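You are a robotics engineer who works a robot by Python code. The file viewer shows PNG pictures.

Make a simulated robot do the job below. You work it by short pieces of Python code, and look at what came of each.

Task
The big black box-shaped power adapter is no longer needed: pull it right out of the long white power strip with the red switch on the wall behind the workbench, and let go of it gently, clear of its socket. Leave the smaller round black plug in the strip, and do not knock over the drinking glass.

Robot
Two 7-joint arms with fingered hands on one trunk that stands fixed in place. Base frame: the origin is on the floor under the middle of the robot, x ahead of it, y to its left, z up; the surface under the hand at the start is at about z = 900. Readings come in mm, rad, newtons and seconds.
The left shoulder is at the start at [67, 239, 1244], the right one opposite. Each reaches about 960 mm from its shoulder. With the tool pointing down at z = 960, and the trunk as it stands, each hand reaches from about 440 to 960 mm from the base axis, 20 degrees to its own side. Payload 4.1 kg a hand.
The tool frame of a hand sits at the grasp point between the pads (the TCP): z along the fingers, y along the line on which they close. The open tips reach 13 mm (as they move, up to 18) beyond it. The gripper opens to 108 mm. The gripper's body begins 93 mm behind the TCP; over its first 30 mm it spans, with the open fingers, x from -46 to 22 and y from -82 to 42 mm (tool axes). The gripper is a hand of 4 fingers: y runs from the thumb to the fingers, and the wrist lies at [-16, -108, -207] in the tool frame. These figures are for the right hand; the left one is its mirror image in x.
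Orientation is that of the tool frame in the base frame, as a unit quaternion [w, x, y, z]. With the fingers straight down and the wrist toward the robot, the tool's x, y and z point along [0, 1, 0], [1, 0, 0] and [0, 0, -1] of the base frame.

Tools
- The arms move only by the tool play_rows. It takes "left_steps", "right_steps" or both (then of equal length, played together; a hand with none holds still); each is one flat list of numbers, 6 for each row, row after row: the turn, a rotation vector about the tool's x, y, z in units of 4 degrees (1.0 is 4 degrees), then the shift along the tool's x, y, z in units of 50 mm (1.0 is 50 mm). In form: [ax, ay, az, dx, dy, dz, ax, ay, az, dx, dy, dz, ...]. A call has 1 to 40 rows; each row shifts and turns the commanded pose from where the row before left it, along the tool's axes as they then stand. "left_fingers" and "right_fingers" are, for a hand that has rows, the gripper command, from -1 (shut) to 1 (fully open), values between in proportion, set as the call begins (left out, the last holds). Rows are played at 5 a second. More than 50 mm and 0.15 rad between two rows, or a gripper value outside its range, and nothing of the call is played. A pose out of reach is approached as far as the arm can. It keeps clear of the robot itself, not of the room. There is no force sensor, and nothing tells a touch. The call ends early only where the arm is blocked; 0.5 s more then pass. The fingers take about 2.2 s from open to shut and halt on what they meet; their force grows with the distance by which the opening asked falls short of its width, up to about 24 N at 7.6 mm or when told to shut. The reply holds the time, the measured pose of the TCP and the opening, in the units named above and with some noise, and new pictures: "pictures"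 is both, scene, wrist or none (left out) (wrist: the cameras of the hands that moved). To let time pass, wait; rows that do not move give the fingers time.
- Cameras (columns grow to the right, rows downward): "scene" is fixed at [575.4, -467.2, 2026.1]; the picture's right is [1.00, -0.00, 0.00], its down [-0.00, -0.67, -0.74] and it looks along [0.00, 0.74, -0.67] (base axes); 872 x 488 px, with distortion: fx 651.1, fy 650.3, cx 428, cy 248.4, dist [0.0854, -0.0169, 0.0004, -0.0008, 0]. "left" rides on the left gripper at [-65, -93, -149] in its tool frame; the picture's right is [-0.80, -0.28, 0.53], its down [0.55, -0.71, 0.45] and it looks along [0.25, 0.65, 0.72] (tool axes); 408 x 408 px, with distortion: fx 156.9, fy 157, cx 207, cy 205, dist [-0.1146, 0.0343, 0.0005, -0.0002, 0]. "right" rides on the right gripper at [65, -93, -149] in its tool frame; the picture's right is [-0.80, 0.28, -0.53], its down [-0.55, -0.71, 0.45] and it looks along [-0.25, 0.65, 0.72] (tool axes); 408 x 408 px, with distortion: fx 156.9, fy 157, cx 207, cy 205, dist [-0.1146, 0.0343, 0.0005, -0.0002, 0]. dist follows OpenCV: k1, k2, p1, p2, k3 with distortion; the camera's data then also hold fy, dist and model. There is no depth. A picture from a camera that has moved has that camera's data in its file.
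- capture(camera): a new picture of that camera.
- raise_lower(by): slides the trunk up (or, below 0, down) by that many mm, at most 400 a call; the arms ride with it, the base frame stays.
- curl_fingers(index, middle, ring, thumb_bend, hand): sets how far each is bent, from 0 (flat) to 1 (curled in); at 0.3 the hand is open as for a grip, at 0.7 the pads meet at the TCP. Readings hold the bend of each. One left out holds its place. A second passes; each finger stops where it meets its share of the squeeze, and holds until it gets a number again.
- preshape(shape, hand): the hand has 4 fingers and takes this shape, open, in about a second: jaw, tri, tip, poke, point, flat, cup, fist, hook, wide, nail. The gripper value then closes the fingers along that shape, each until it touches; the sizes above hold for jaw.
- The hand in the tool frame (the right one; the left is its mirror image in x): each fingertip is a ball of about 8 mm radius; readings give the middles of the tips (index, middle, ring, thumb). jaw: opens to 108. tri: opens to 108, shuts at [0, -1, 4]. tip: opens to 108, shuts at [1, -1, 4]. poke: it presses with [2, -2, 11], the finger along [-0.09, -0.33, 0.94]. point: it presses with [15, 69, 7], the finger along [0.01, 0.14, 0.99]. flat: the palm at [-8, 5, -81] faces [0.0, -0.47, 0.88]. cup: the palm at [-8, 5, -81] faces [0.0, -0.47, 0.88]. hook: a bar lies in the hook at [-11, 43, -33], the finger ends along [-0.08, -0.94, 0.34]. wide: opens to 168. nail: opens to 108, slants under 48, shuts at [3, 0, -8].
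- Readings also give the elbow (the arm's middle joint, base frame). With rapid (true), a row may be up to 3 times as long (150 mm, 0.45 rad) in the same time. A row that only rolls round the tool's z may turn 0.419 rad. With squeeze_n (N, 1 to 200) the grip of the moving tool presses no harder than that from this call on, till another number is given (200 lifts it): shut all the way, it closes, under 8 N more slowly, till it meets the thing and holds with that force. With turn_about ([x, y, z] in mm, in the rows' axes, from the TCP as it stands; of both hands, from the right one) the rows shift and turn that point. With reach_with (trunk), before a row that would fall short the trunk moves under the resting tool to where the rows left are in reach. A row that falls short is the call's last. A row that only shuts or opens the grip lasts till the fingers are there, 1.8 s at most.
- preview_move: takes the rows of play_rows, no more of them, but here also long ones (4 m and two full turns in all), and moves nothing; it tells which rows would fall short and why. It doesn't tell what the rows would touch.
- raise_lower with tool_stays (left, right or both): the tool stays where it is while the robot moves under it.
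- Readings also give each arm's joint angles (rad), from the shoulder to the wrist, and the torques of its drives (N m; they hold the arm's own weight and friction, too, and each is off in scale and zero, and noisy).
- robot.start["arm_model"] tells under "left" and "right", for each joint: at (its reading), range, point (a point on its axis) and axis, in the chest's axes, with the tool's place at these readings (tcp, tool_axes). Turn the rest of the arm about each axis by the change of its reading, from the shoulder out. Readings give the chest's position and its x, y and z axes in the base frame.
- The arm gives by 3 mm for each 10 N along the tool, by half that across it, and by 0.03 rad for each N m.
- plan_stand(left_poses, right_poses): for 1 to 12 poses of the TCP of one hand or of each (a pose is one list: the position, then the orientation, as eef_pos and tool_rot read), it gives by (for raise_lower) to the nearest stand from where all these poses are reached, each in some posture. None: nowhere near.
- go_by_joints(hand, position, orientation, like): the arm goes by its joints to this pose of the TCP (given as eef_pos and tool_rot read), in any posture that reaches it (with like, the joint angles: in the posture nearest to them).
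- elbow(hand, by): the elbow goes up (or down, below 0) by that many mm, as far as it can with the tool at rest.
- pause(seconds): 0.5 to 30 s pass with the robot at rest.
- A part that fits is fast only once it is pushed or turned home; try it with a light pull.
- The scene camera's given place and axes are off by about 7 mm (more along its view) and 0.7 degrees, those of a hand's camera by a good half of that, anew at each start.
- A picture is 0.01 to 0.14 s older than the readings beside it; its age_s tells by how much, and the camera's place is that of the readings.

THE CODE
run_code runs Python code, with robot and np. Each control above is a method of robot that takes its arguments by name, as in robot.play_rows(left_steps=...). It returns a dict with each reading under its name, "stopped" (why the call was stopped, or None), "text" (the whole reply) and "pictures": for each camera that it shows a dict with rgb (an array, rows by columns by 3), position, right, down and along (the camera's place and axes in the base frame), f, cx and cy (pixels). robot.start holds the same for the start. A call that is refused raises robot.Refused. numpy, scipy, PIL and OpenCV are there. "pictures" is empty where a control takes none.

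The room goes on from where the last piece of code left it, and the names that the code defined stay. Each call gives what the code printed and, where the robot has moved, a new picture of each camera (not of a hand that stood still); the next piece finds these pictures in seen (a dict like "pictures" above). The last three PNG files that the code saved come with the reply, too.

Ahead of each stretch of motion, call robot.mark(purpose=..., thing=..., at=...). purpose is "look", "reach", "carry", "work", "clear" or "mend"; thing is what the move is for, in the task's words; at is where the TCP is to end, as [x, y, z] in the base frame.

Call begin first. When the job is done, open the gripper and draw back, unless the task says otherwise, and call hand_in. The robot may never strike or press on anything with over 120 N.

Request:
begin()

```text
The code runs in /workdir/runs/start0.
time_s: 0.0
left_eef_pos: [429.0, 522.5, 1321.4]
left_tool_rot: [0.0, 0.707, 0.707, -0.001]
left_gripper_width: 107.5
left_shape: jaw
left_bend: [0.3, 0.3, 0.3, 0.3]
left_fingertips: [[-8.8, 61.4, 3.4], [9.5, 62.5, 4.4], [28.3, 62.3, -0.5], [6.7, -60.7, 2.1]]
left_joint angles: [-0.129, 1.646, 0.949, 2.066, 1.724, -1.688, 0.534]
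left_joint torques: [6.31, 17.86, 7.46, -1.48, -1.19, 0.66, 0.06]
left_elbow: [76.6, 619.2, 1296.0]
right_eef_pos: [484.7, 49.4, 1339.7]
right_tool_rot: [0.0, 0.707, 0.707, -0.002]
right_gripper_width: 107.5
right_shape: jaw
right_bend: [0.3, 0.3, 0.3, 0.3]
right_fingertips: [[9.5, 60.6, 4.4], [-9.0, 61.7, 5.1], [-27.6, 62.0, 0.3], [-6.7, -61.1, 2.6]]
right_joint angles: [2.114, 0.728, -1.159, 1.688, -1.567, 1.714, -1.714]
right_joint torques: [19.25, 6.74, 8.31, -6.25, 0.01, -0.28, 0.41]
right_elbow: [392.0, -298.1, 1500.9]
trunk travel left (down, up): [-750.0, 190.0]
chest position: [4.0, 2.2, 1242.9]
chest axes: [[1.0, 0.0, -0.0029], [0.0, 1.0, -0.0021], [0.0029, 0.0021, 1.0]]
at 0 s; pictures: scene, right, left
```

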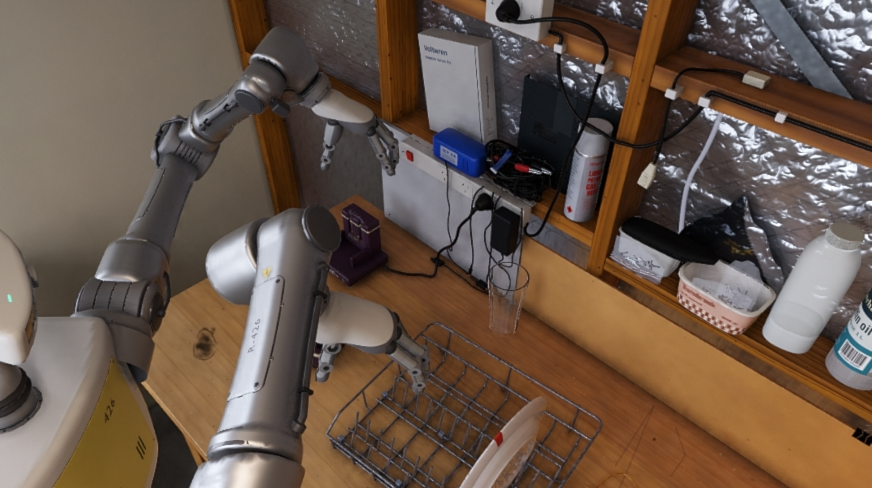

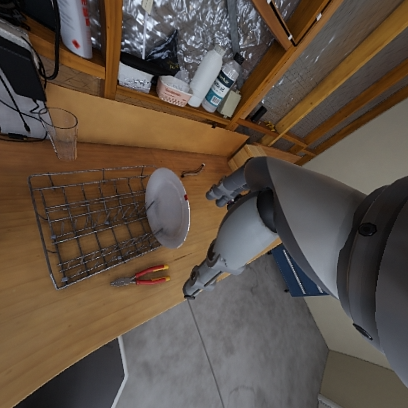

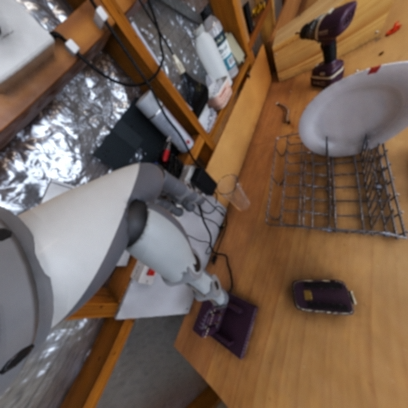

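```python
from PIL import Image
import cv2, json
S=robot.start
print(S.keys())
for k,v in S['pictures'].items():
    print(k,{a:(b if a!='rgb' else b.shape) for a,b in v.items()})
print(S['arm_model'])
def crop(p,box,s,name):
    im=Image.fromarray(p['rgb']).crop(box)
    im=im.resize((im.width*s,im.height*s),Image.BICUBIC); im.save(name)
P=S['pictures']
crop(P['scene'],(380,130,580,350),5,'a.png')
crop(P['right'],(0,20,130,180),6,'b.png')
crop(P['left'],(130,130,270,330),5,'c.png')
```

```text
dict_keys(['stopped', 'text', 'time_s', 'left_eef_pos', 'left_tool_rot', 'left_gripper_width', 'left_shape', 'left_bend', 'left_fingertips', 'left_joint angles', 'left_joint torques', 'left_elbow', 'right_eef_pos', 'right_tool_rot', 'right_gripper_width', 'right_shape', 'right_bend', 'right_fingertips', 'right_joint angles', 'right_joint torques', 'right_elbow', 'trunk travel left (down, up)', 'chest position', 'chest axes', 'pictures', 'arm_model'])
scene {'position': array([ 575.4, -467.2, 2026.1]), 'right': array([ 1.    , -0.0033,  0.    ]), 'down': array([-0.0022, -0.6699, -0.7425]), 'along': array([ 0.0024,  0.7425, -0.6699]), 'f': 651.1, 'cx': 428.0, 'cy': 248.4, 'fy': 650.3, 'dist': array([ 0.0854, -0.0169,  0.0004, -0.0008,  0.    ]), 'model': 'radial', 'age_s': 0.064, 'rgb': (488, 872, 3)}
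right {'position': array([ 392.5,  116.1, 1489.4]), 'right': array([ 0.2846, -0.7967,  0.5332]), 'down': array([-0.706 , -0.5504, -0.4457]), 'along': array([ 0.6485, -0.2496, -0.7191]), 'f': 156.9, 'cx': 207.0, 'cy': 205.0, 'fy': 157.0, 'dist': array([-0.1146,  0.0343,  0.0005, -0.0002,  0.    ]), 'model': 'radial', 'age_s': 0.035, 'rgb': (408, 408, 3)}
left {'position': array([ 334.8,  455.7, 1469.2]), 'right': array([-0.2837, -0.798 , -0.5316]), 'down': array([-0.7057,  0.5492, -0.4477]), 'along': array([ 0.6493,  0.2482, -0.7189]), 'f': 156.9, 'cx': 207.0, 'cy': 205.0, 'fy': 157.0, 'dist': array([-0.1146,  0.0343,  0.0005, -0.0002,  0.    ]), 'model': 'radial', 'age_s': 0.044, 'rgb': (408, 408, 3)}
{'left': {'at': [-0.12881, 1.64585, 0.94981, 2.06577, 1.72421, -1.68843, 0.53337], 'range': [[-1.15192, 2.96706], [-0.40143, 2.56563], [-2.56563, 2.56563], [0.03491, 2.51327], [-2.86234, 2.86234], [-2.00713, 2.00713], [-3.00197, 3.00197]], 'point': [[66.4, 163.0, 0.8], [63.6, 236.6, 1.2], [60.3, 351.0, 10.2], [73.9, 616.9, 54.5], [147.6, 590.4, 132.1], [310.8, 532.5, 289.2], [344.1, 532.7, 245.4]], 'axis': [[0.0009, -0.9547, -0.2975], [0.9921, 0.0382, -0.1198], [0.0289, -0.9965, -0.0788], [0.7357, 0.0746, -0.6732], [-0.6092, 0.5073, -0.6095], [-0.405, -0.8598, -0.3109], [-0.6056, -0.0025, 0.7958]], 'slides': [False, False, False, False, False, False, False], 'tcp': [420.0, 517.0, 82.7], 'tool_axes': [[0.0004, 1.0, 0.0034], [1.0, -0.0004, 0.0047], [0.0047, 0.0034, -1.0]]}, 'right': {'at': [2.11412, 0.7278, -1.15977, 1.68843, -1.56765, 1.71322, -1.71339], 'range': [[-1.15192, 2.96706], [-0.40143, 2.56563], [-2.56563, 2.56563], [0.03491, 2.51327], [-2.86234, 2.86234], [-2.00713, 2.00713], [-3.00197, 3.00197]], 'point': [[66.4, -168.3, 0.1], [84.9, -232.2, 31.6], [174.2, -261.9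, 97.5], [386.3, -301.0, 259.7], [413.8, -202.1, 300.0], [368.3, 27.1, 306.1], [401.6, 27.2, 262.3]], 'axis': [[-0.0008, -0.956, 0.2935], [0.5193, -0.2513, -0.8168], [0.7772, -0.2585, 0.5736], [-0.618, -0.1424, 0.7732], [0.0262, 0.9792, 0.2012], [-0.7877, 0.1441, -0.599], [0.6056, 0.0025, -0.7958]], 'slides': [False, False, False, False, False, False, False], 'tcp': [477.5, 43.9, 99.7], 'tool_axes': [[0.0001, 1.0, 0.0032], [1.0, -0.0001, 0.0048], [0.0048, 0.0032, -1.0]]}}
at 0 s; pictures: a.png, b.png, c.png
```

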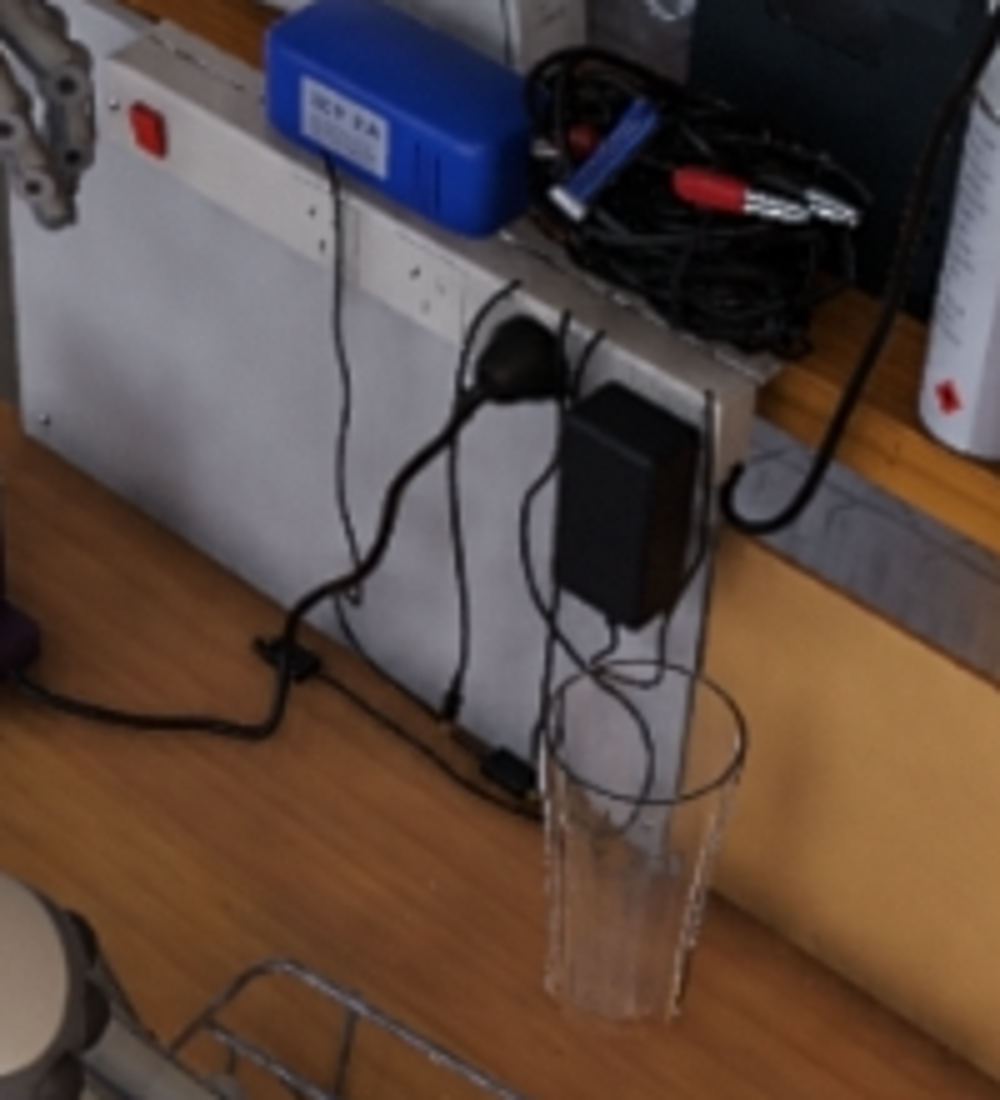

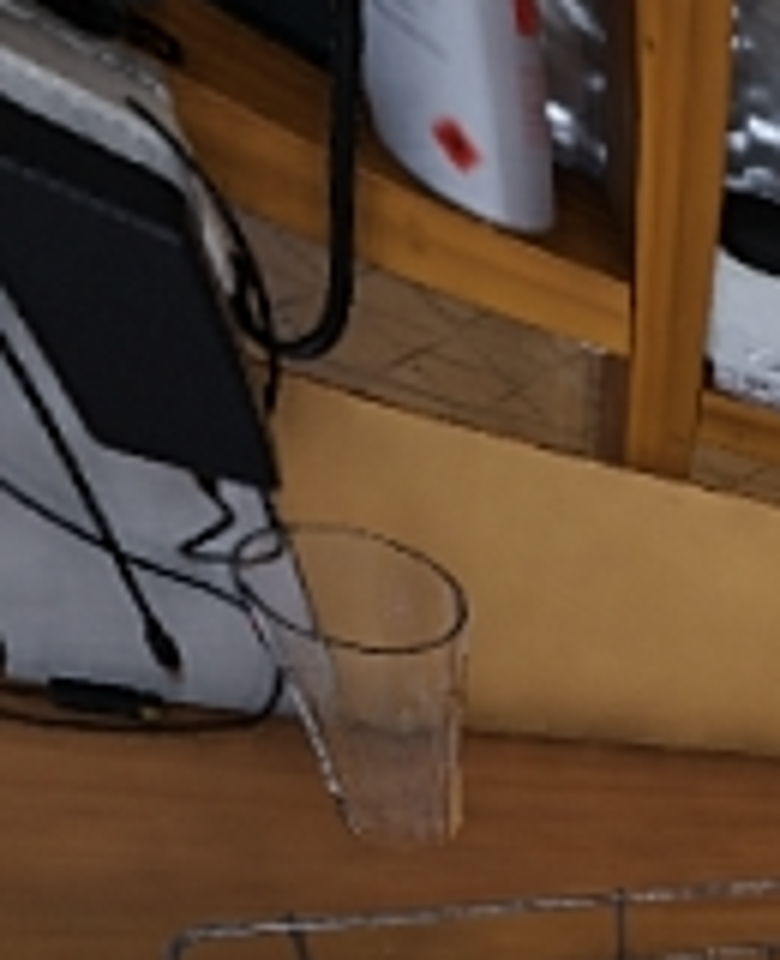

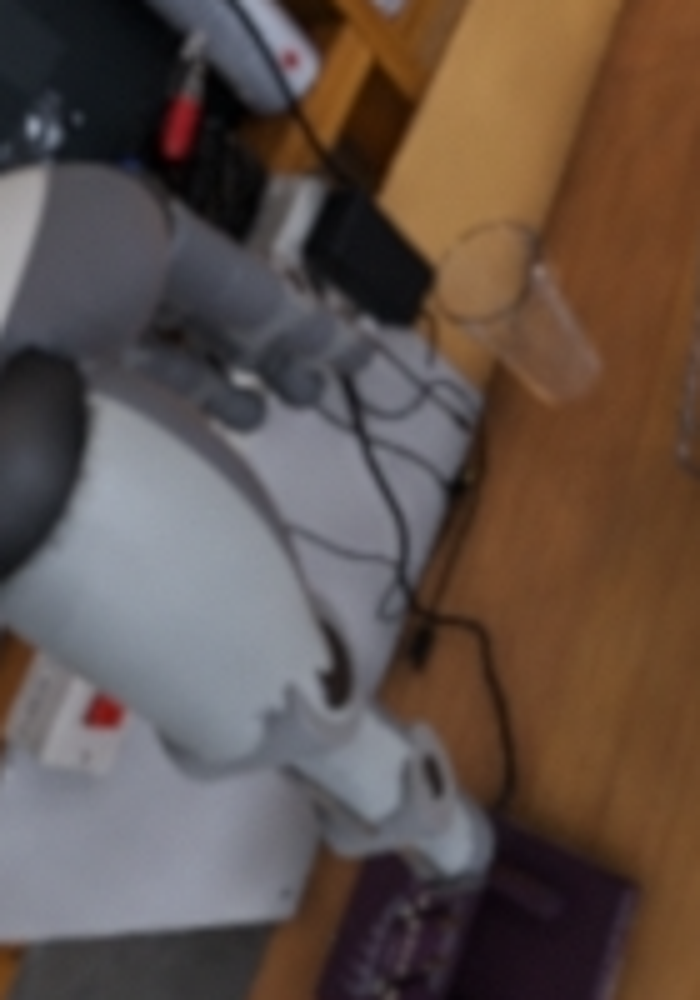

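```python
from scipy.spatial.transform import Rotation as R
def K(p): return np.array([[p['f'],0,p['cx']],[0,p.get('fy',p['f']),p['cy']],[0,0,1.]])
def Rm(p): return np.array([p['right'],p['down'],p['along']])
def ray(p,u,v):
    x=cv2.undistortPointsIter(np.array([[[u,v]]],float),K(p),np.array(p['dist'],float),None,None,(3,100,1e-9))[0,0]
    d=Rm(p).T@np.array([x[0],x[1],1.]); return np.array(p['position'],float),d/np.linalg.norm(d)
def proj(p,X):
    X=np.atleast_2d(np.array(X,float)); c=(X-p['position'])@Rm(p).T
    return cv2.projectPoints(c,np.zeros(3),np.zeros(3),K(p),np.array(p['dist'],float))[0][:,0]
def tri(*obs):
    A=np.zeros((3,3));b=np.zeros(3);rs=[]
    for p,u,v in obs:
        o,d=ray(p,u,v);M=np.eye(3)-np.outer(d,d);A+=M;b+=M@o;rs.append((o,M))
    X=np.linalg.solve(A,b)
    return X.round(1),[round(float(np.linalg.norm(M@(X-o))),1) for o,M in rs]
def onz(p,u,v,z):
    o,d=ray(p,u,v);return (o+d*(z-o[2])/d[2]).round(1)
sc,rc,lc=P['scene'],P['right'],P['left']
def A(x,y): return (sc,380+(x+.5)/5-.5,130+(y+.5)/5-.5)
def B(x,y): return (rc,0+(x+.5)/6-.5,20+(y+.5)/6-.5)
def C(x,y): return (lc,130+(x+.5)/5-.5,130+(y+.5)/5-.5)
print('glass rim',tri(A(645,732),B(350,588),C(487,272)))
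print('glass base',tri(A(612,995),B(400,815),C(568,378)))
print('red sw',tri(A(148,128),C(103,710)))
print('diamond',tri(A(947,397),B(457,143),C(290,60)))
print('ad front bottom right',tri(A(637,628),B(276,488),C(435,272)))
print('ad front top right',tri(A(652,465),B(183,238)))
print('ad front bottom left',tri(A(556,583),B(98,440),C(412,322)))
print('ad back top right',tri(A(700,428),B(185,190)))
print('panel screw',tri(A(44,420),C(286,895)))
print('wall base')
for pt in [A(22,432),A(340,642),A(710,890),A(990,1090),B(470,735),B(770,755),B(100,688),C(490,390),C(615,10),C(295,915)]:
    print(onz(*pt,900))
```

```text
glass rim (array([ 736.1,  505. , 1062.9]), [12.8, 10.7, 9.5])
glass base (array([736. , 506.2, 895.6]), [11.5, 8.7, 8.0])
red sw (array([ 533.2,  806.2, 1160.8]), [8.0, 8.0])
diamond (array([ 846.6,  527.1, 1226.1]), [8.1, 9.1, 7.5])
ad front bottom right (array([ 734.2,  532.2, 1095.4]), [12.1, 8.7, 9.2])
ad front top right (array([ 747.6,  563.5, 1166.4]), [0.7, 0.7])
ad front bottom left (array([ 701.8,  561. , 1097.6]), [11.6, 11.1, 7.9])
ad back top right (array([ 769.2,  582.1, 1169.3]), [1.9, 1.9])
panel screw (array([462.7, 899.4, 907.7]), [13.7, 13.7])
wall base
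[459.7 913.6 900. ]
[629.1 744.3 900. ]
[797.8 573.2 900. ]
[907.1 454.2 900. ]
[805.7 529.6 900. ]
[950.2 394.4 900. ]
[693.8 646.4 900. ]
[763.9 564.6 900. ]
[1113.4  233.9  900. ]
[436.8 888.9 900. ]
at 0 s; pictures: none, as the robot has not moved
```

```python
def avg(cam,n=8):
    ps=[robot.capture(camera=cam)['pictures'][cam] for i in range(n)]
    p=dict(ps[-1]); p['rgb']=np.mean([q['rgb'].astype(float) for q in ps],0).round().astype(np.uint8)
    for k in ['position','right','down','along']: p[k]=np.mean([q[k] for q in ps],0)
    return p
sc=avg('scene');rc=avg('right');lc=avg('left')
def crop(p,box,s,name,g=1.0,pts=None,lines=None):
    a=(255*(p['rgb']/255.)**g).astype(np.uint8)
    im=Image.fromarray(a).crop(box)
    im=np.array(im.resize((im.width*s,im.height*s),Image.LANCZOS))
    f=lambda q:(int(round((q[0]-box[0]+.5)*s-.5)),int(round((q[1]-box[1]+.5)*s-.5)))
    if pts is not None:
        for q in proj(p,pts): cv2.circle(im,f(q),4,(0,255,0),1)
    if lines is not None:
        for l in lines:
            q=proj(p,l)
            for i in range(len(q)-1): cv2.line(im,f(q[i]),f(q[i+1]),(0,255,255),1)
    Image.fromarray(im).save(name)
def pose(r,h):
    q=r[h+'_tool_rot'];return np.array(r[h+'_eef_pos'],float),R.from_quat([q[1],q[2],q[3],q[0]]).as_matrix()
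def tips(r,h):
    p,M=pose(r,h);return p+np.array(r[h+'_fingertips'])@M.T
T=np.vstack([tips(S,'left'),tips(S,'right')])
crop(sc,(455,175,555,305),9,'a.png',0.55)
crop(sc,(290,100,450,410),4,'b.png',0.8,pts=T)
crop(rc,(0,0,408,408),3,'c.png',0.7,pts=T[4:])
print(robot.capture(camera='scene')['text'])
```

```text
taken
at 0 s; pictures: a.png, b.png, c.png
```

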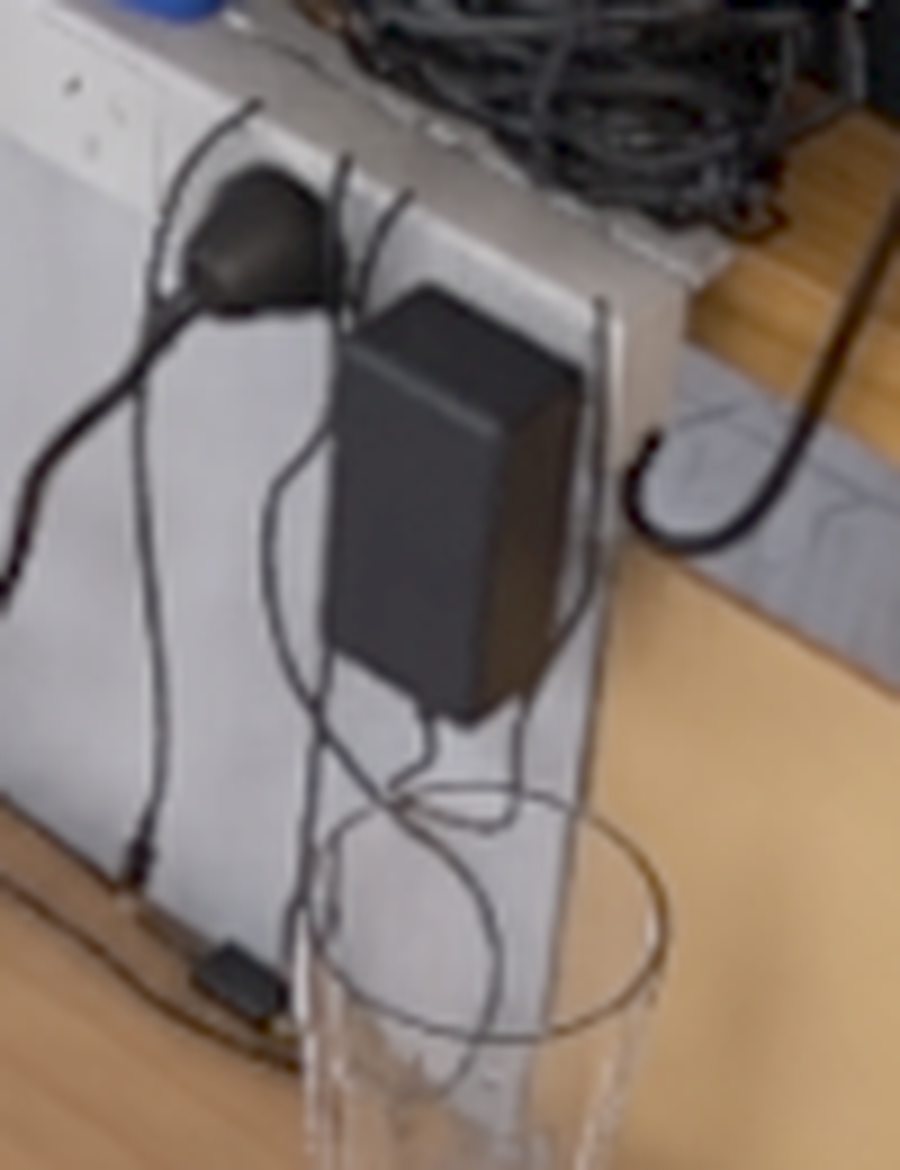

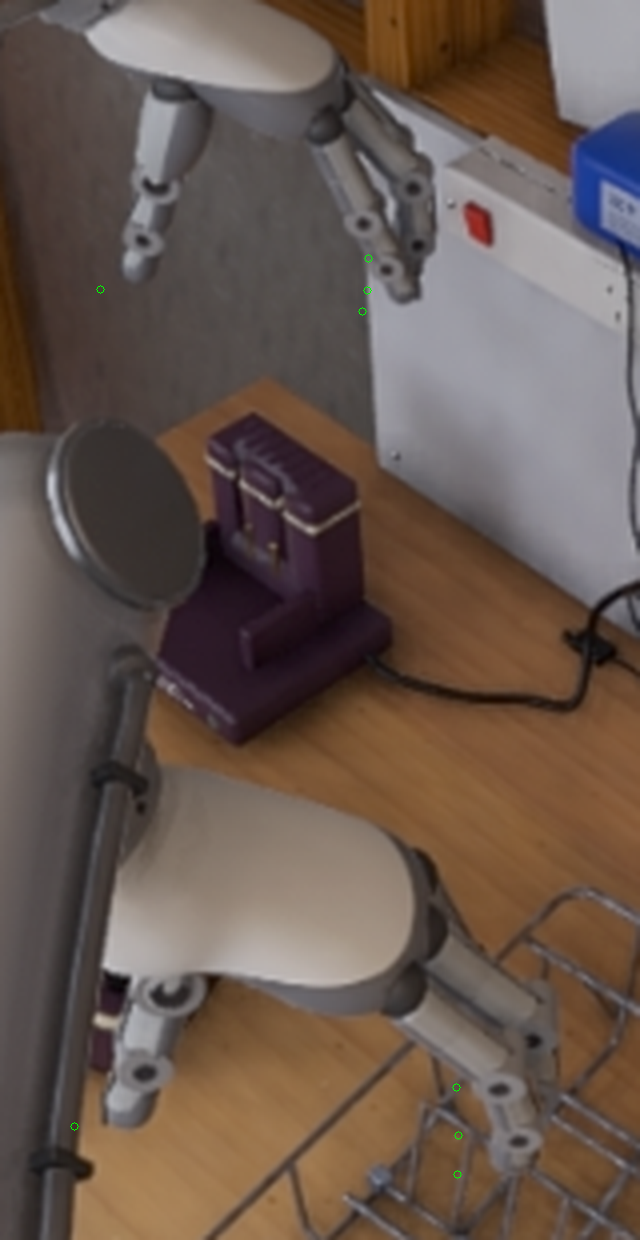

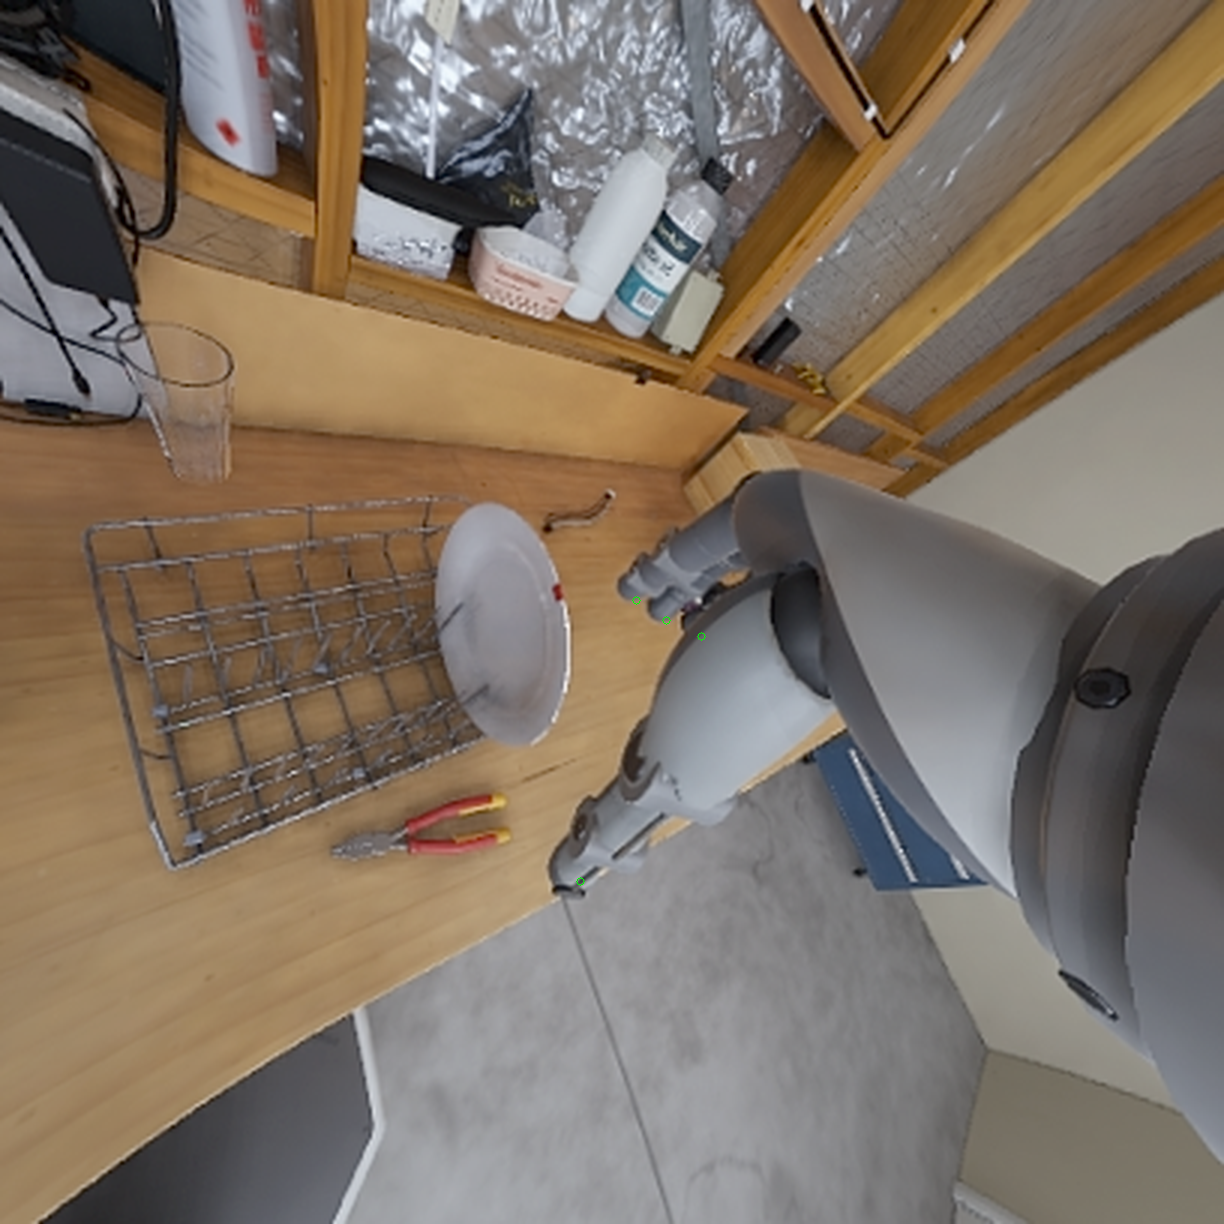

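```python
crop(sc,(320,290,620,488),4,'a.png',0.8)
crop(lc,(200,50,408,370),4,'b.png',0.7)
crop(sc,(540,100,872,400),4,'c.png',0.8)
```

```text
at 0 s; pictures: a.png, b.png, c.png
```

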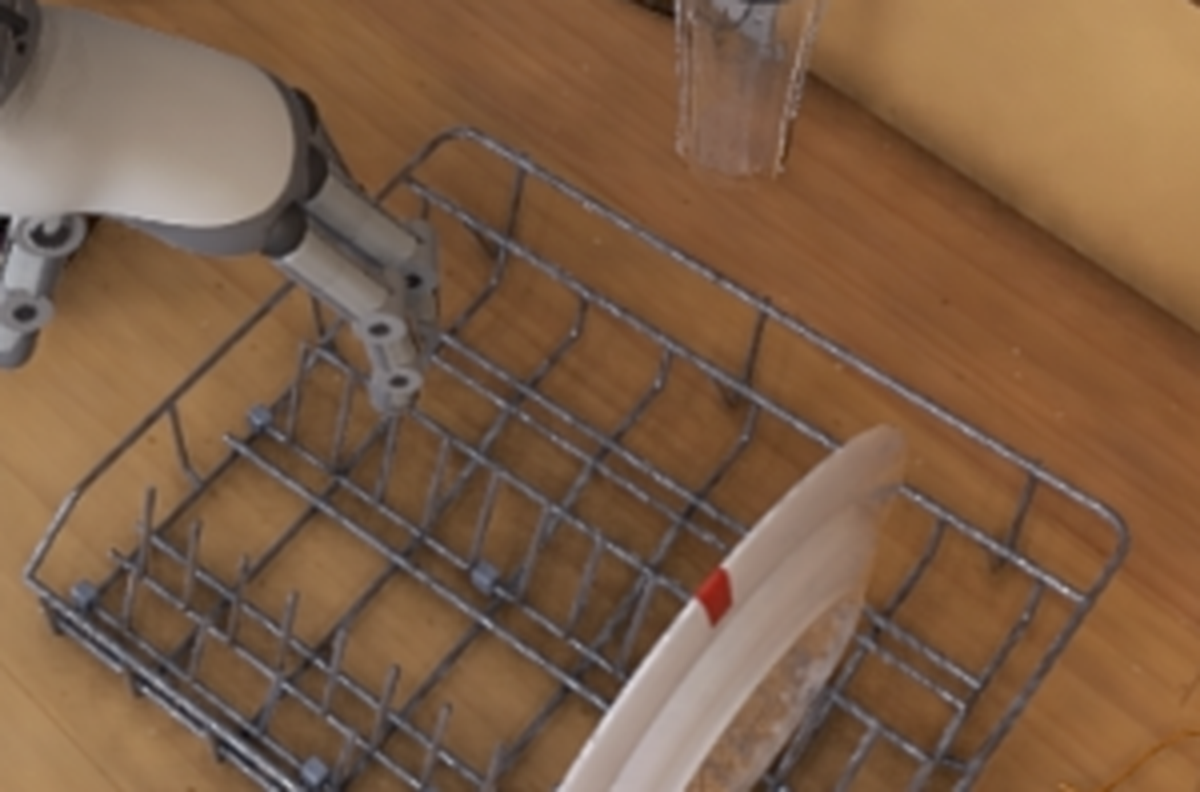

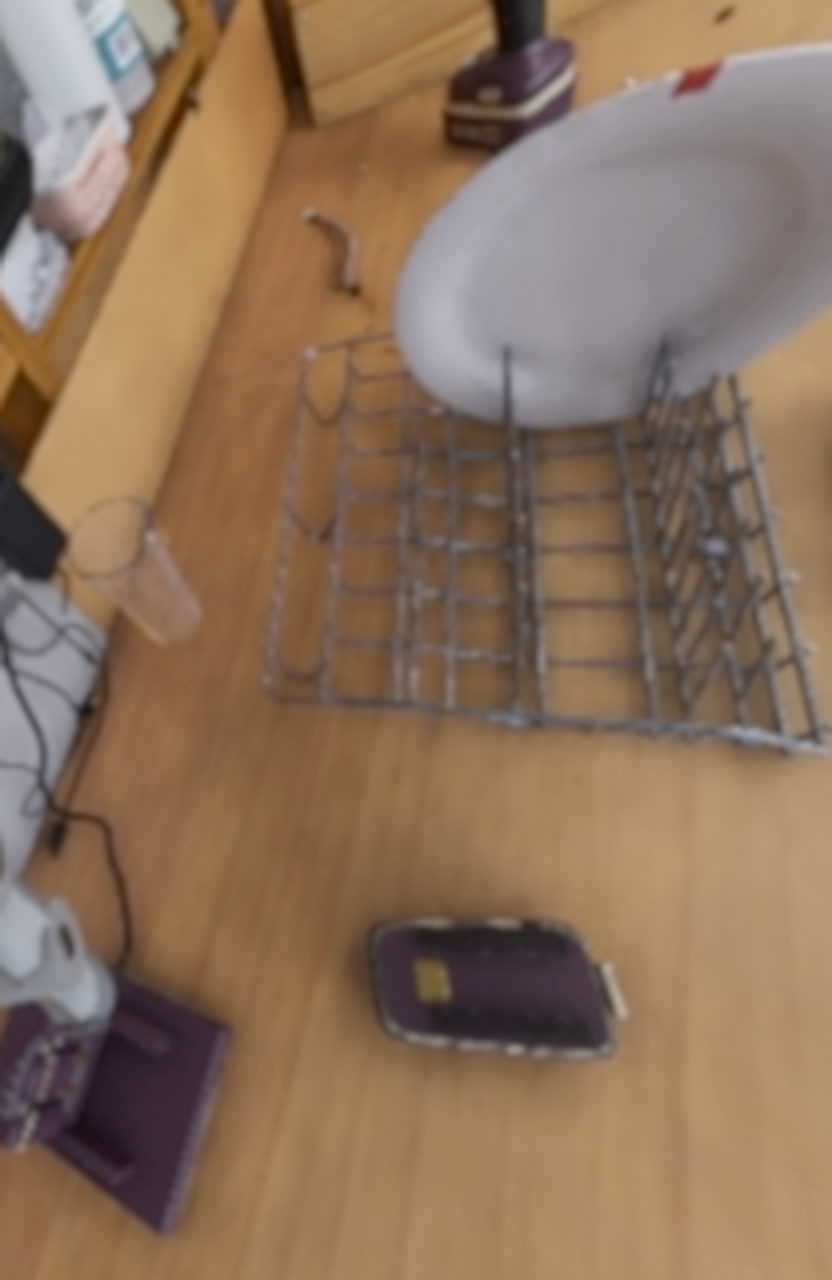

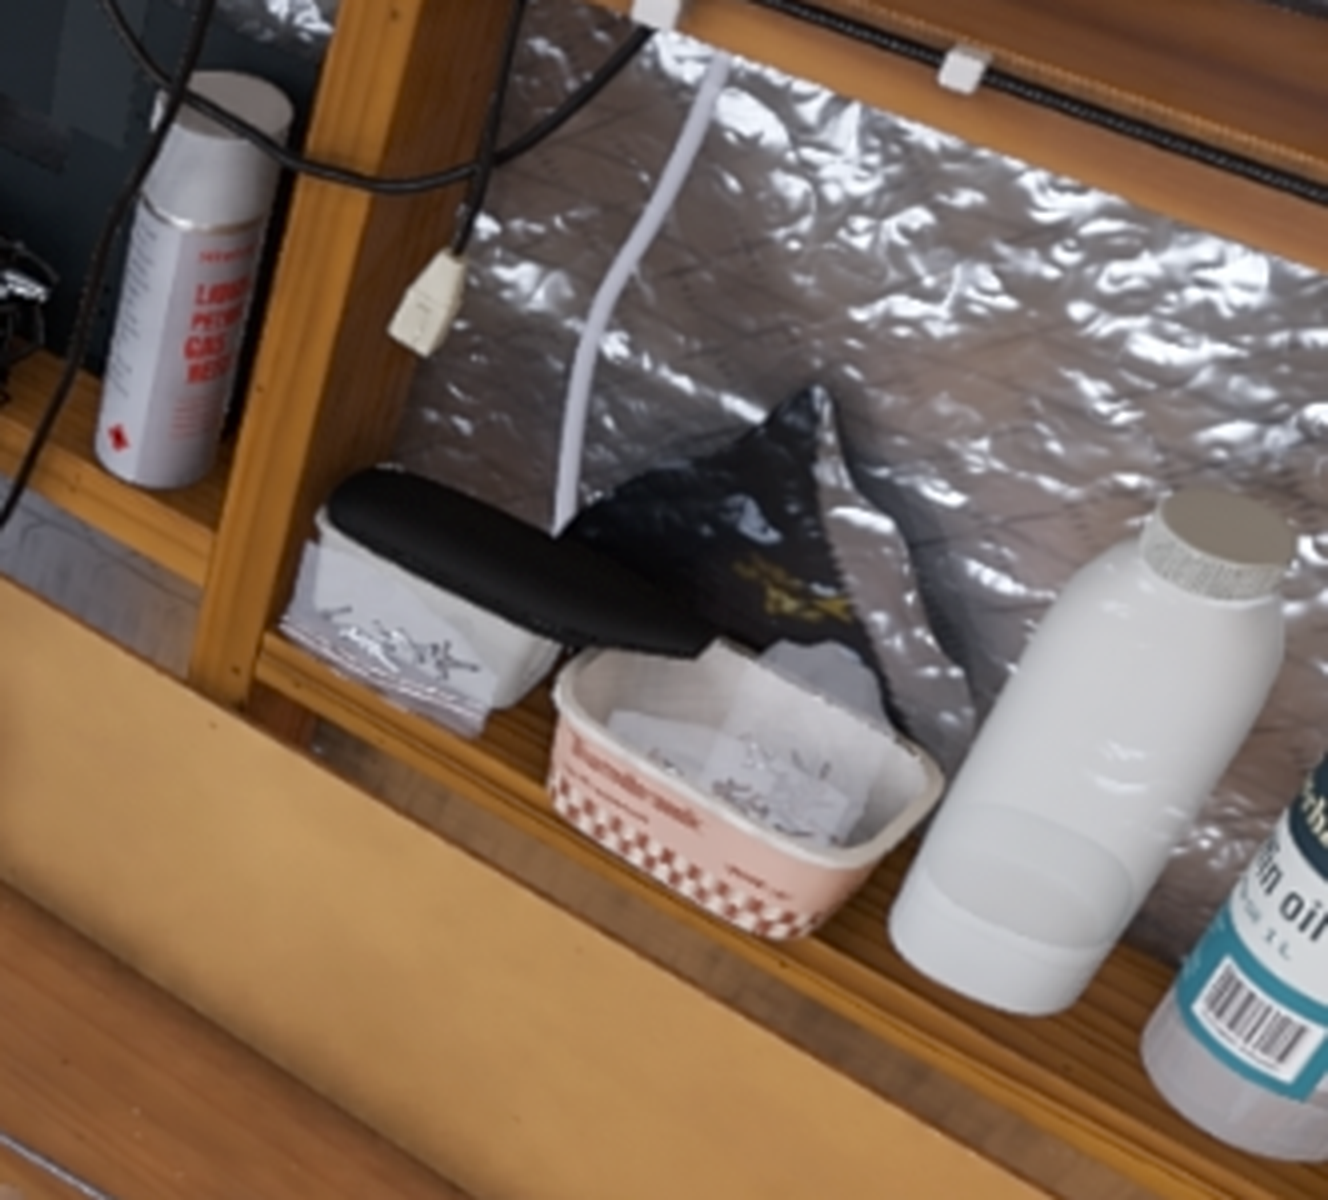

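```python
crop(lc,(120,0,270,220),5,'a.png',0.6)
crop(rc,(0,0,250,170),5,'b.png',0.6)
crop(rc,(0,20,90,170),8,'c.png',0.45)
```

```text
at 0 s; pictures: a.png, b.png, c.png
```

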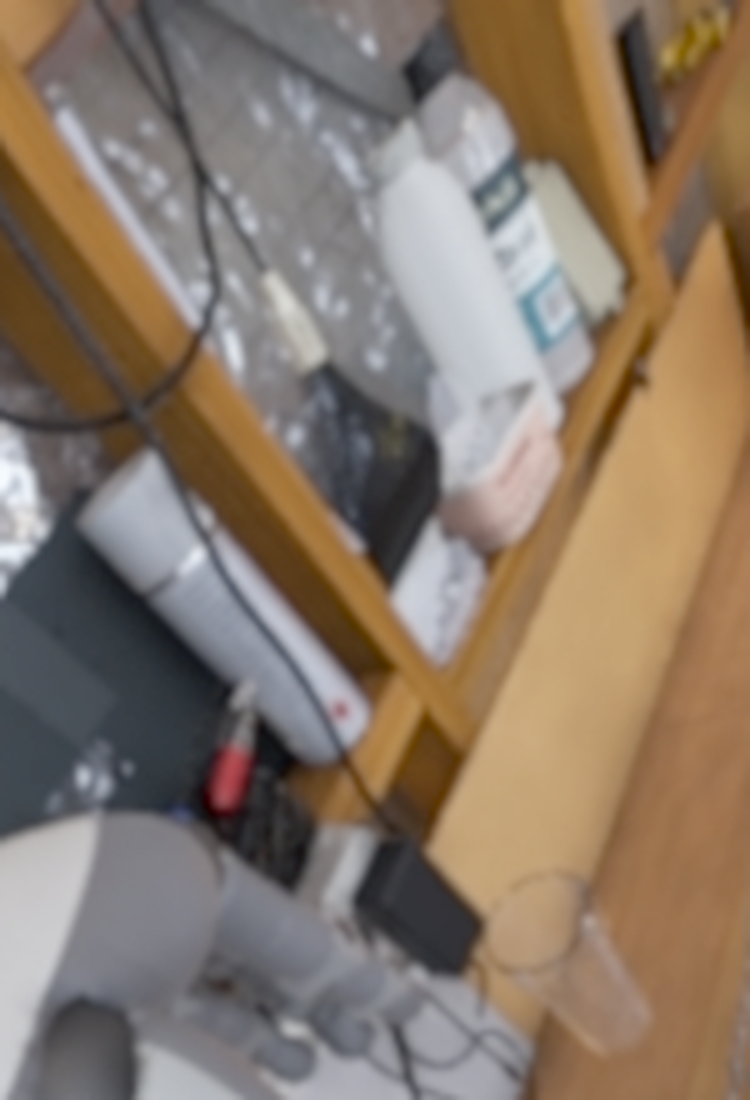

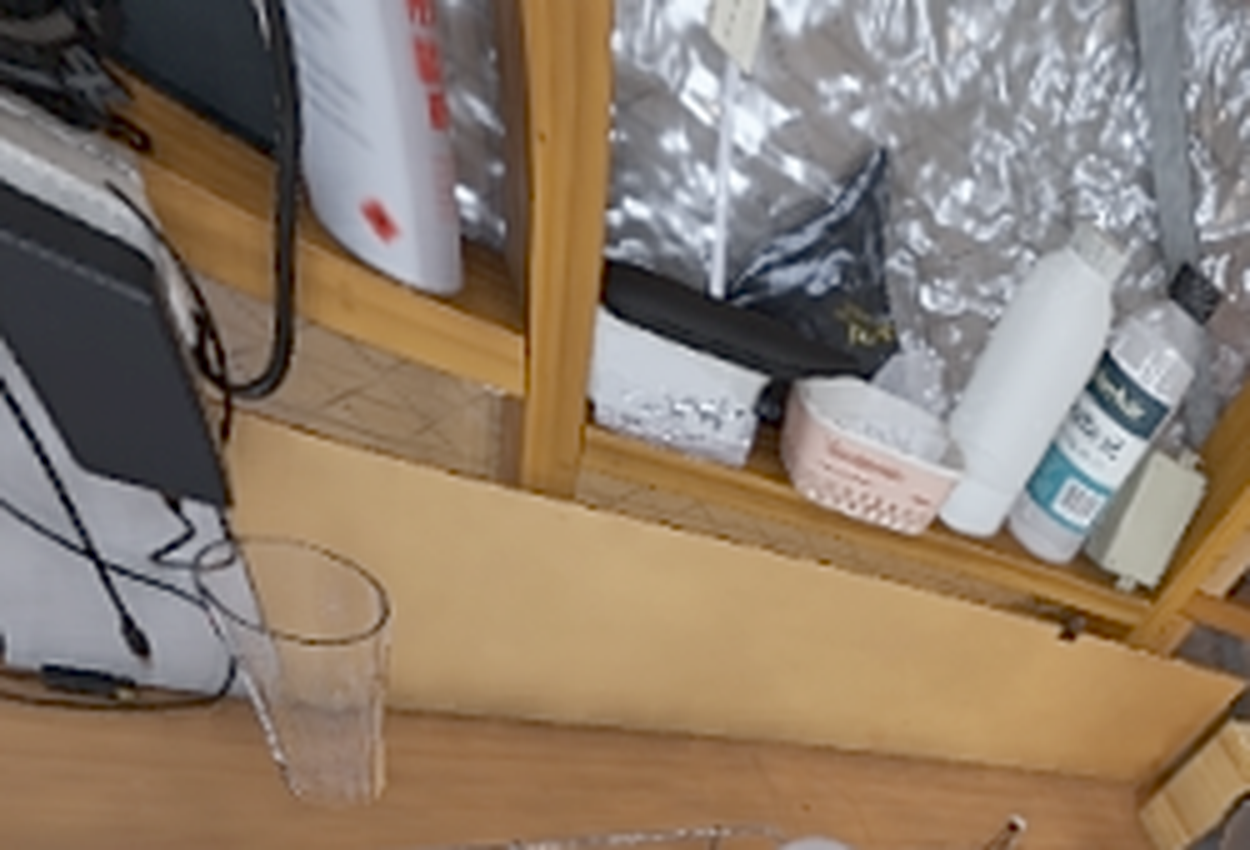

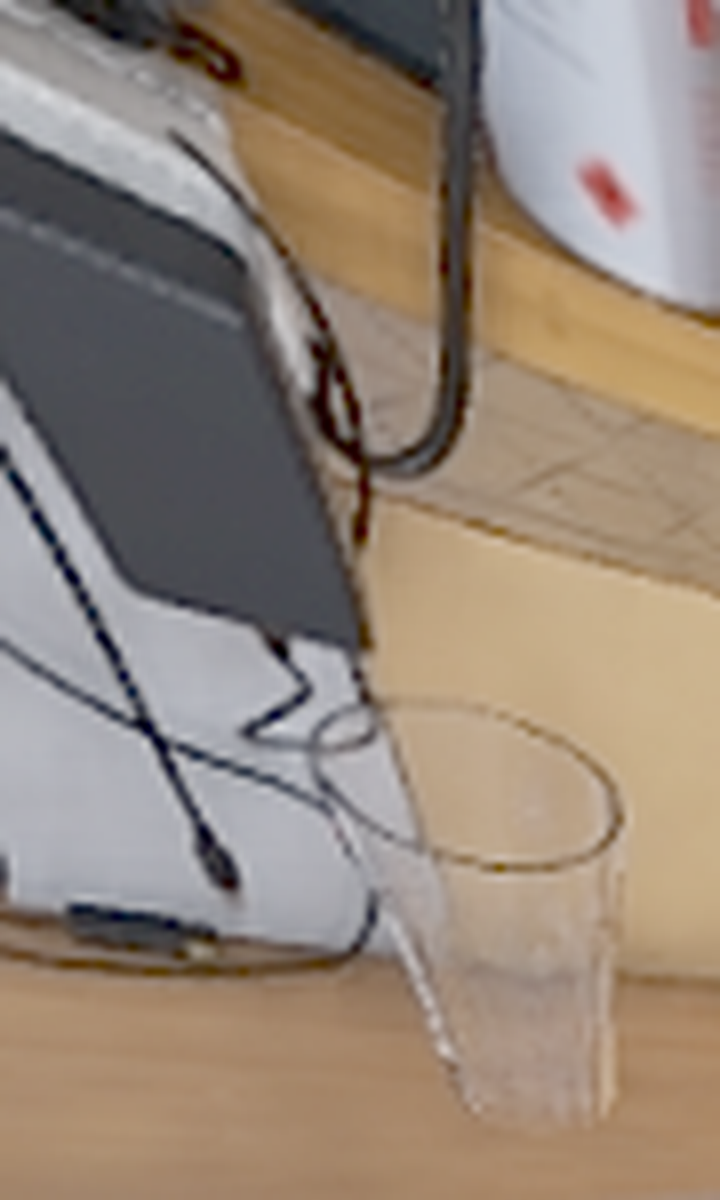

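```python
from scipy.optimize import least_squares
def Z(cam,x0,y0,s): return lambda x,y:(cam,x0+(x+.5)/s-.5,y0+(y+.5)/s-.5)
s1=Z('s',380,130,5); s2=Z('s',455,175,9); s3=Z('s',290,100,4); s4=Z('s',320,290,4); s5=Z('s',540,100,4)
r1=Z('r',0,20,6); r2=Z('r',0,0,3); r3=Z('r',0,0,5); r4=Z('r',0,20,8)
l1=Z('l',130,130,5); l2=Z('l',200,50,4); l3=Z('l',120,0,5)
obs={
'rim':[s2(488,915),r4(467,785),l3(537,922)],
'redsw':[s1(148,128),l1(103,710)],
'diamond':[s5(118,438),r4(607,192),l3(340,710)],
'screw':[s3(396,456),l1(286,895)],
'platered':[s4(715,596),r2(558,593),l2(697,79)],
'barcode':[s5(1260,1022),r3(1080,499),l3(552,310)],
'cube1':[s4(259,417),r2(160,711)],
'cube2':[s4(83,594),r2(192,838)],
'cube3':[s4(484,576),r2(320,666)],
'cube4':[s4(314,772),r2(359,774),l2(714,546)],
'bagtip':[s5(815,383),r3(883,147)],
'rackc':[s4(462,131),r2(89,530),l2(268,692)],
'rackm':[s4(765,310),r2(310,511)],
'plugtip':[s2(135,870),r4(218,868)],
'cordtop':[s2(601,297),r4(172,133)],
'kink':[s2(390,787),r4(243,736)],
'adFBR':[s2(470,730),r4(366,650)],
'adFBL':[s2(331,648),r4(128,587)],
'adFTR':[s2(498,428),r4(243,322)],
'hexend':[r3(1016,824),l2(308,213)],
'clip':[r3(1070,628),l3(641,370),('s',861,435)],
'stud':[s5(204,590),r3(523,397),l3(427,710)],
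}
known=[(T[3],s3(139,264)),(T[7],s3(128,1107)),(T[0],s3(402,288)),(T[6],s3(513,1155))]
cams0={'s':sc,'r':rc,'l':lc}
def adj(p,x):
    q=dict(p);M=R.from_rotvec(x[:3]).as_matrix()
    for k in ['right','down','along']: q[k]=M@p[k]
    q['position']=p['position']+x[3:6];return q
names=list(obs)
X0=np.array([tri(*[(cams0[c],u,v) for c,u,v in obs[n]])[0] for n in names])
def res(x,show=False):
    cs={c:adj(cams0[c],x[6*i:6*i+6]) for i,c in enumerate('srl')}
    X=x[18:].reshape(-1,3);r=[]
    for n,Xi in zip(names,X):
        e=[proj(cs[c],Xi)[0]-[u,v] for c,u,v in obs[n]]
        if show: print(n,Xi.round(1),np.round(e,1).tolist())
        r+=list(np.ravel(e)/0.6)
    for Xi,(c,u,v) in known:
        e=proj(cs[c],Xi)[0]-[u,v]; r+=list(e/1.2)
        if show: print('k',e.round(1))
    r+=list(x[0:3]/0.009)+list(x[3:6]/7)+list(x[6:9]/0.007)+list(x[9:12]/3)+list(x[12:15]/0.007)+list(x[15:18]/3)
    return np.array(r)
sol=least_squares(res,np.r_[np.zeros(18),X0.ravel()],loss='soft_l1',x_scale='jac')
res(sol.x,True);print(sol.x[:18].reshape(3,6).round(4))
cs={c:adj(cams0[c],sol.x[6*i:6*i+6]) for i,c in enumerate('srl')}
```

```text
rim [ 726.5  498.2 1064.3] [[-0.2, -0.4], [0.8, 0.3], [-0.3, 0.2]]
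redsw [ 515.5  771.4 1179.7] [[0.1, -0.4], [0.5, 0.1]]
diamond [ 831.4  517.3 1227.6] [[0.1, -0.0], [-0.2, 0.0], [0.3, -0.1]]
screw [451.9 886.  912. ] [[-0.0, 0.0], [-0.0, -0.0]]
platered [ 663.7   60.3 1161.9] [[-0.2, -0.0], [0.3, 0.7], [-0.5, -0.2]]
barcode [1200.2  172.6 1224.7] [[0.1, -0.2], [-1.0, 1.0], [0.2, -0.3]]
cube1 [470.8 313.1 910.6] [[0.0, -0.0], [0.0, 0.1]]
cube2 [391.8 215.8 907. ] [[-0.0, 0.0], [0.0, -0.0]]
cube3 [584.2 223.4 910.6] [[0.2, -0.2], [0.0, 1.0]]
cube4 [505.9 123.3 912.3] [[-0.1, 0.1], [-0.2, -0.3], [0.1, -0.1]]
bagtip [1072.2  389.5 1358.9] [[0.0, 0.3], [-0.1, -0.4]]
rackc [573.1 459.9 960.9] [[-0.5, -0.0], [0.5, -0.2], [-0.2, 0.2]]
rackm [726.1 345.3 956.6] [[-0.0, 0.1], [-0.0, -0.2]]
plugtip [ 645.4  503.4 1064.3] [[-0.1, 2.7], [-0.1, -1.7]]
cordtop [ 744.2  546.2 1207.7] [[0.0, 0.2], [-0.0, -0.1]]
kink [ 711.8  569.  1035.1] [[-0.0, 0.4], [-0.0, -0.4]]
adFBR [ 721.9  521.5 1100.4] [[0.0, -0.1], [0.0, 0.1]]
adFBL [ 692.9  558.3 1094.6] [[-0.0, -0.9], [0.0, 0.5]]
adFTR [ 720.8  520.8 1190.3] [[0.1, 0.6], [-0.0, -0.3]]
hexend [1180.1   24.8  903.2] [[0.2, -0.4], [0.3, 0.3]]
clip [1222.2  105.3 1116.7] [[0.5, 0.5], [0.8, 0.5], [0.1, -0.3]]
stud [ 875.   475.  1166.7] [[0.0, 0.0], [-0.4, 0.5], [-0.5, -0.7]]
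k [0.7 0.6]
k [-0.3 -0.4]
k [0.7 0.4]
k [-0.6  0.2]
[[-8.5000e-03  5.0000e-04  6.1000e-03 -1.3503e+01  2.9614e+00 -1.3837e+00]
 [-3.6000e-03 -7.0000e-04 -8.7000e-03 -1.3497e+00 -2.1419e+00 -2.4500e-02]
 [ 4.0000e-03  5.7000e-03 -1.5000e-03  4.0118e+00  3.6550e-01 -2.1907e+00]]
at 0 s; pictures: none, as the robot has not moved
```

```python
def O(o): return (cs[o[0]],o[1],o[2])
W=np.array([onz(*O(o),900) for o in [s3(380,467),s3(560,585),s4(812,75),s4(1195,335),s5(470,1195),r3(390,708),r3(800,745),r3(1130,780),l2(107,635),l2(285,130),l1(295,915)]])
print(W)
e=np.array([onz(*O(o),1207) for o in [s3(447,167),s2(100,30),s2(615,322)]]);print(e, np.degrees(np.arctan2(*(e[-1]-e[0])[[1,0]])))
w=W[[2,3,4,5,6,7,9]]; d=np.linalg.svd(w[:,:2]-w[:,:2].mean(0))[2][0];print(np.degrees(np.arctan2(d[1],d[0])))
# box fit
cor={'FTL':[s2(342,343)],'FTR':[s2(498,428),r4(243,322)],'FBR':[s2(470,731),r4(366,652)],'FBL':[s2(329,650),r4(126,589),l3(455,978)],'BTL':[s2(428,283)],'BTR':[s2(586,372),r4(246,250)]}
def boxc(x,n):
    a=x[3];N=np.array([np.cos(a),np.sin(a),0]);U=np.array([np.sin(a),-np.cos(a),0])
    return x[:3]+N*(x[5] if n[0]=='B' else 0)+U*x[4]*(.5 if n[2]=='R' else -.5)-np.array([0,0,x[6]])*(n[1]=='B')
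def rb(x): return np.concatenate([proj(cs[c],boxc(x,n))[0]-[u,v] for n in cor for c,u,v in cor[n]])
b=least_squares(rb,[705,540,1190,.78,45,35,90]);print(b.x.round(3),np.degrees(b.x[3]),b.fun.round(1))
```

```text
[[ 440.4  889.   900. ]
 [ 561.9  771.   900. ]
 [ 777.6  556.1  900. ]
 [ 957.9  374.6  900. ]
 [1021.8  314.1  900. ]
 [ 810.2  524.8  900. ]
 [1064.5  269.7  900. ]
 [1435.6  -92.8  900. ]
 [ 761.9  572.5  900. ]
 [1428.2  -98.4  900. ]
 [ 438.1  890.6  900. ]]
[[ 497.8  784.4 1207. ]
 [ 637.5  646.7 1207. ]
 [ 746.5  538.9 1207. ]] -44.62900863595148
-44.89546148023032
[7.059460e+02 5.375790e+02 1.190062e+03 7.600000e-01 4.558500e+01
 2.816200e+01 9.078100e+01] 43.53841724014787 [ 0.7 -0.6  0.5  0.5  0.3 -0.2 -0.2  0.3  0.2  0.4 -0.8 -1.5  0.2 -0.2
  1.5  0.   0.5  0.   0.   0.5 -1.1  0.4]
at 0 s; pictures: none, as the robot has not moved
```

```python
N=np.array([1,1,0])/2**.5;U=np.array([1,-1,0])/2**.5;Zv=np.array([0,0,1.])
WM=np.array([U,N,Zv])
def w2b(u,n,z): return u*U+n*N+z*Zv
def b2w(X): return (np.array(X)@WM.T).round(1)
def onn(o,n):
    a,d=ray(*O(o));return b2w(a+d*(n-a@N)/(d@N))
def dens(pts,f,k=20):
    pts=np.array(pts,float);out=[]
    for a,b_ in zip(pts[:-1],pts[1:]):
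        for t in np.linspace(0,1,k,endpoint=False): out.append(f(*(a+(b_-a)*t)))
    out.append(f(*pts[-1]));return out
def match(pa,fa,pb,fb):
    Bs=dens(pb,fb)
    out=[]
    for a in pa:
        c=[tri(O(fa(*a)),O(o)) for o in Bs]
        i=int(np.argmin([x[1][0] for x in c]));out.append(b2w(c[i][0]));print(a,out[-1],c[i][1])
    return out
c1=match([(420,700),(432,745),(425,765)],s2,[(262,625),(310,690),(243,736)],r4)
c2=match([(390,787),(450,820),(490,828)],s2,[(243,736),(320,747),(370,735)],r4)
c3=match([(515,810),(520,740),(525,690),(560,640),(590,600),(598,500),(601,400),(601,297)],s2,[(370,735),(372,715),(355,660),(350,600),(358,545),(363,480),(355,400),(325,310),(250,205),(172,133)],r4)
cc=np.array(c1+c2+c3);print(np.linalg.norm(np.diff(cc,axis=0),axis=1).sum())
for n,Xi in zip(names,sol.x[18:].reshape(-1,3)): print(n,b2w(Xi))
print('strip',onn(s2(615,322),908),onn(s2(100,30),908),onn(s2(160,225),908))
print('round plug base',onn(s2(262,245),905),'tip',onn(s2(200,285),878))
print('rim',[b2w(onz(*O(s2(*q)),1064)) for q in [(310,905),(668,930),(480,787),(505,1040)]])
print('thick cord',b2w(tri(O(s2(690,547)),O(r4(400,470)))[0]))
```

```text
(420, 700) [ 119.7  888.6 1089. ] [0.1, 0.1]
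(432, 745) [ 122.5  891.3 1074.7] [0.2, 0.2]
(425, 765) [ 119.1  894.1 1063.6] [0.0, 0.0]
(390, 787) [ 100.3  906.4 1034.2] [0.8, 0.8]
(450, 820) [ 134.8  884.8 1062.6] [0.0, 0.0]
(490, 828) [ 115.8  927.9 1017.7] [0.2, 0.2]
(515, 810) [ 133.9  911.7 1046.9] [0.0, 0.0]
(520, 740) [ 135.1  908.8 1072.7] [0.1, 0.1]
(525, 690) [ 138.3  903.7 1094.4] [0.0, 0.0]
(560, 640) [ 142.8  909.  1109.6] [0.0, 0.0]
(590, 600) [ 146.6  913.4 1121.8] [0.0, 0.0]
(598, 500) [ 155.1  899.  1166.4] [0.1, 0.1]
(601, 400) [ 153.9  897.  1195.8] [0.1, 0.1]
(601, 297) [ 139.9  912.6 1207.7] [0.2, 0.2]
396.418165038865
rim [ 161.4  866.  1064.3]
redsw [-180.9  910.  1179.7]
diamond [ 222.1  953.7 1227.6]
screw [-307.  946.  912.]
platered [ 426.7  511.9 1161.9]
barcode [ 726.6  970.7 1224.7]
cube1 [111.6 554.3 910.6]
cube2 [124.5 429.6 907. ]
cube3 [255.1 571.  910.6]
cube4 [270.6 444.9 912.3]
bagtip [ 482.7 1033.6 1358.9]
rackc [ 80.  730.4 960.9]
rackm [269.3 757.7 956.6]
plugtip [ 100.5  812.3 1064.3]
cordtop [ 140.   912.5 1207.7]
kink [ 101.   905.7 1035.1]
adFBR [ 141.8  879.2 1100.4]
adFBL [  95.1  884.7 1094.6]
adFTR [ 141.4  878.  1190.3]
hexend [816.9 852.  903.2]
clip [ 789.8  938.7 1116.7]
stud [ 282.8  954.6 1166.7]
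strip [ 147.4  908.  1207.9] [  -6.4  908.  1207.1] [  15.4  908.  1161.3]
round plug base [  49.2  905.  1175.9] tip [  53.8  878.  1182. ]
rim [array([ 131.2,  838.8, 1064. ]), array([ 194.7,  891.2, 1064. ]), array([ 133.4,  897.2, 1064. ]), array([ 190.8,  837.4, 1064. ])]
thick cord [ 158.   934.1 1131.4]
at 0 s; pictures: none, as the robot has not moved
```

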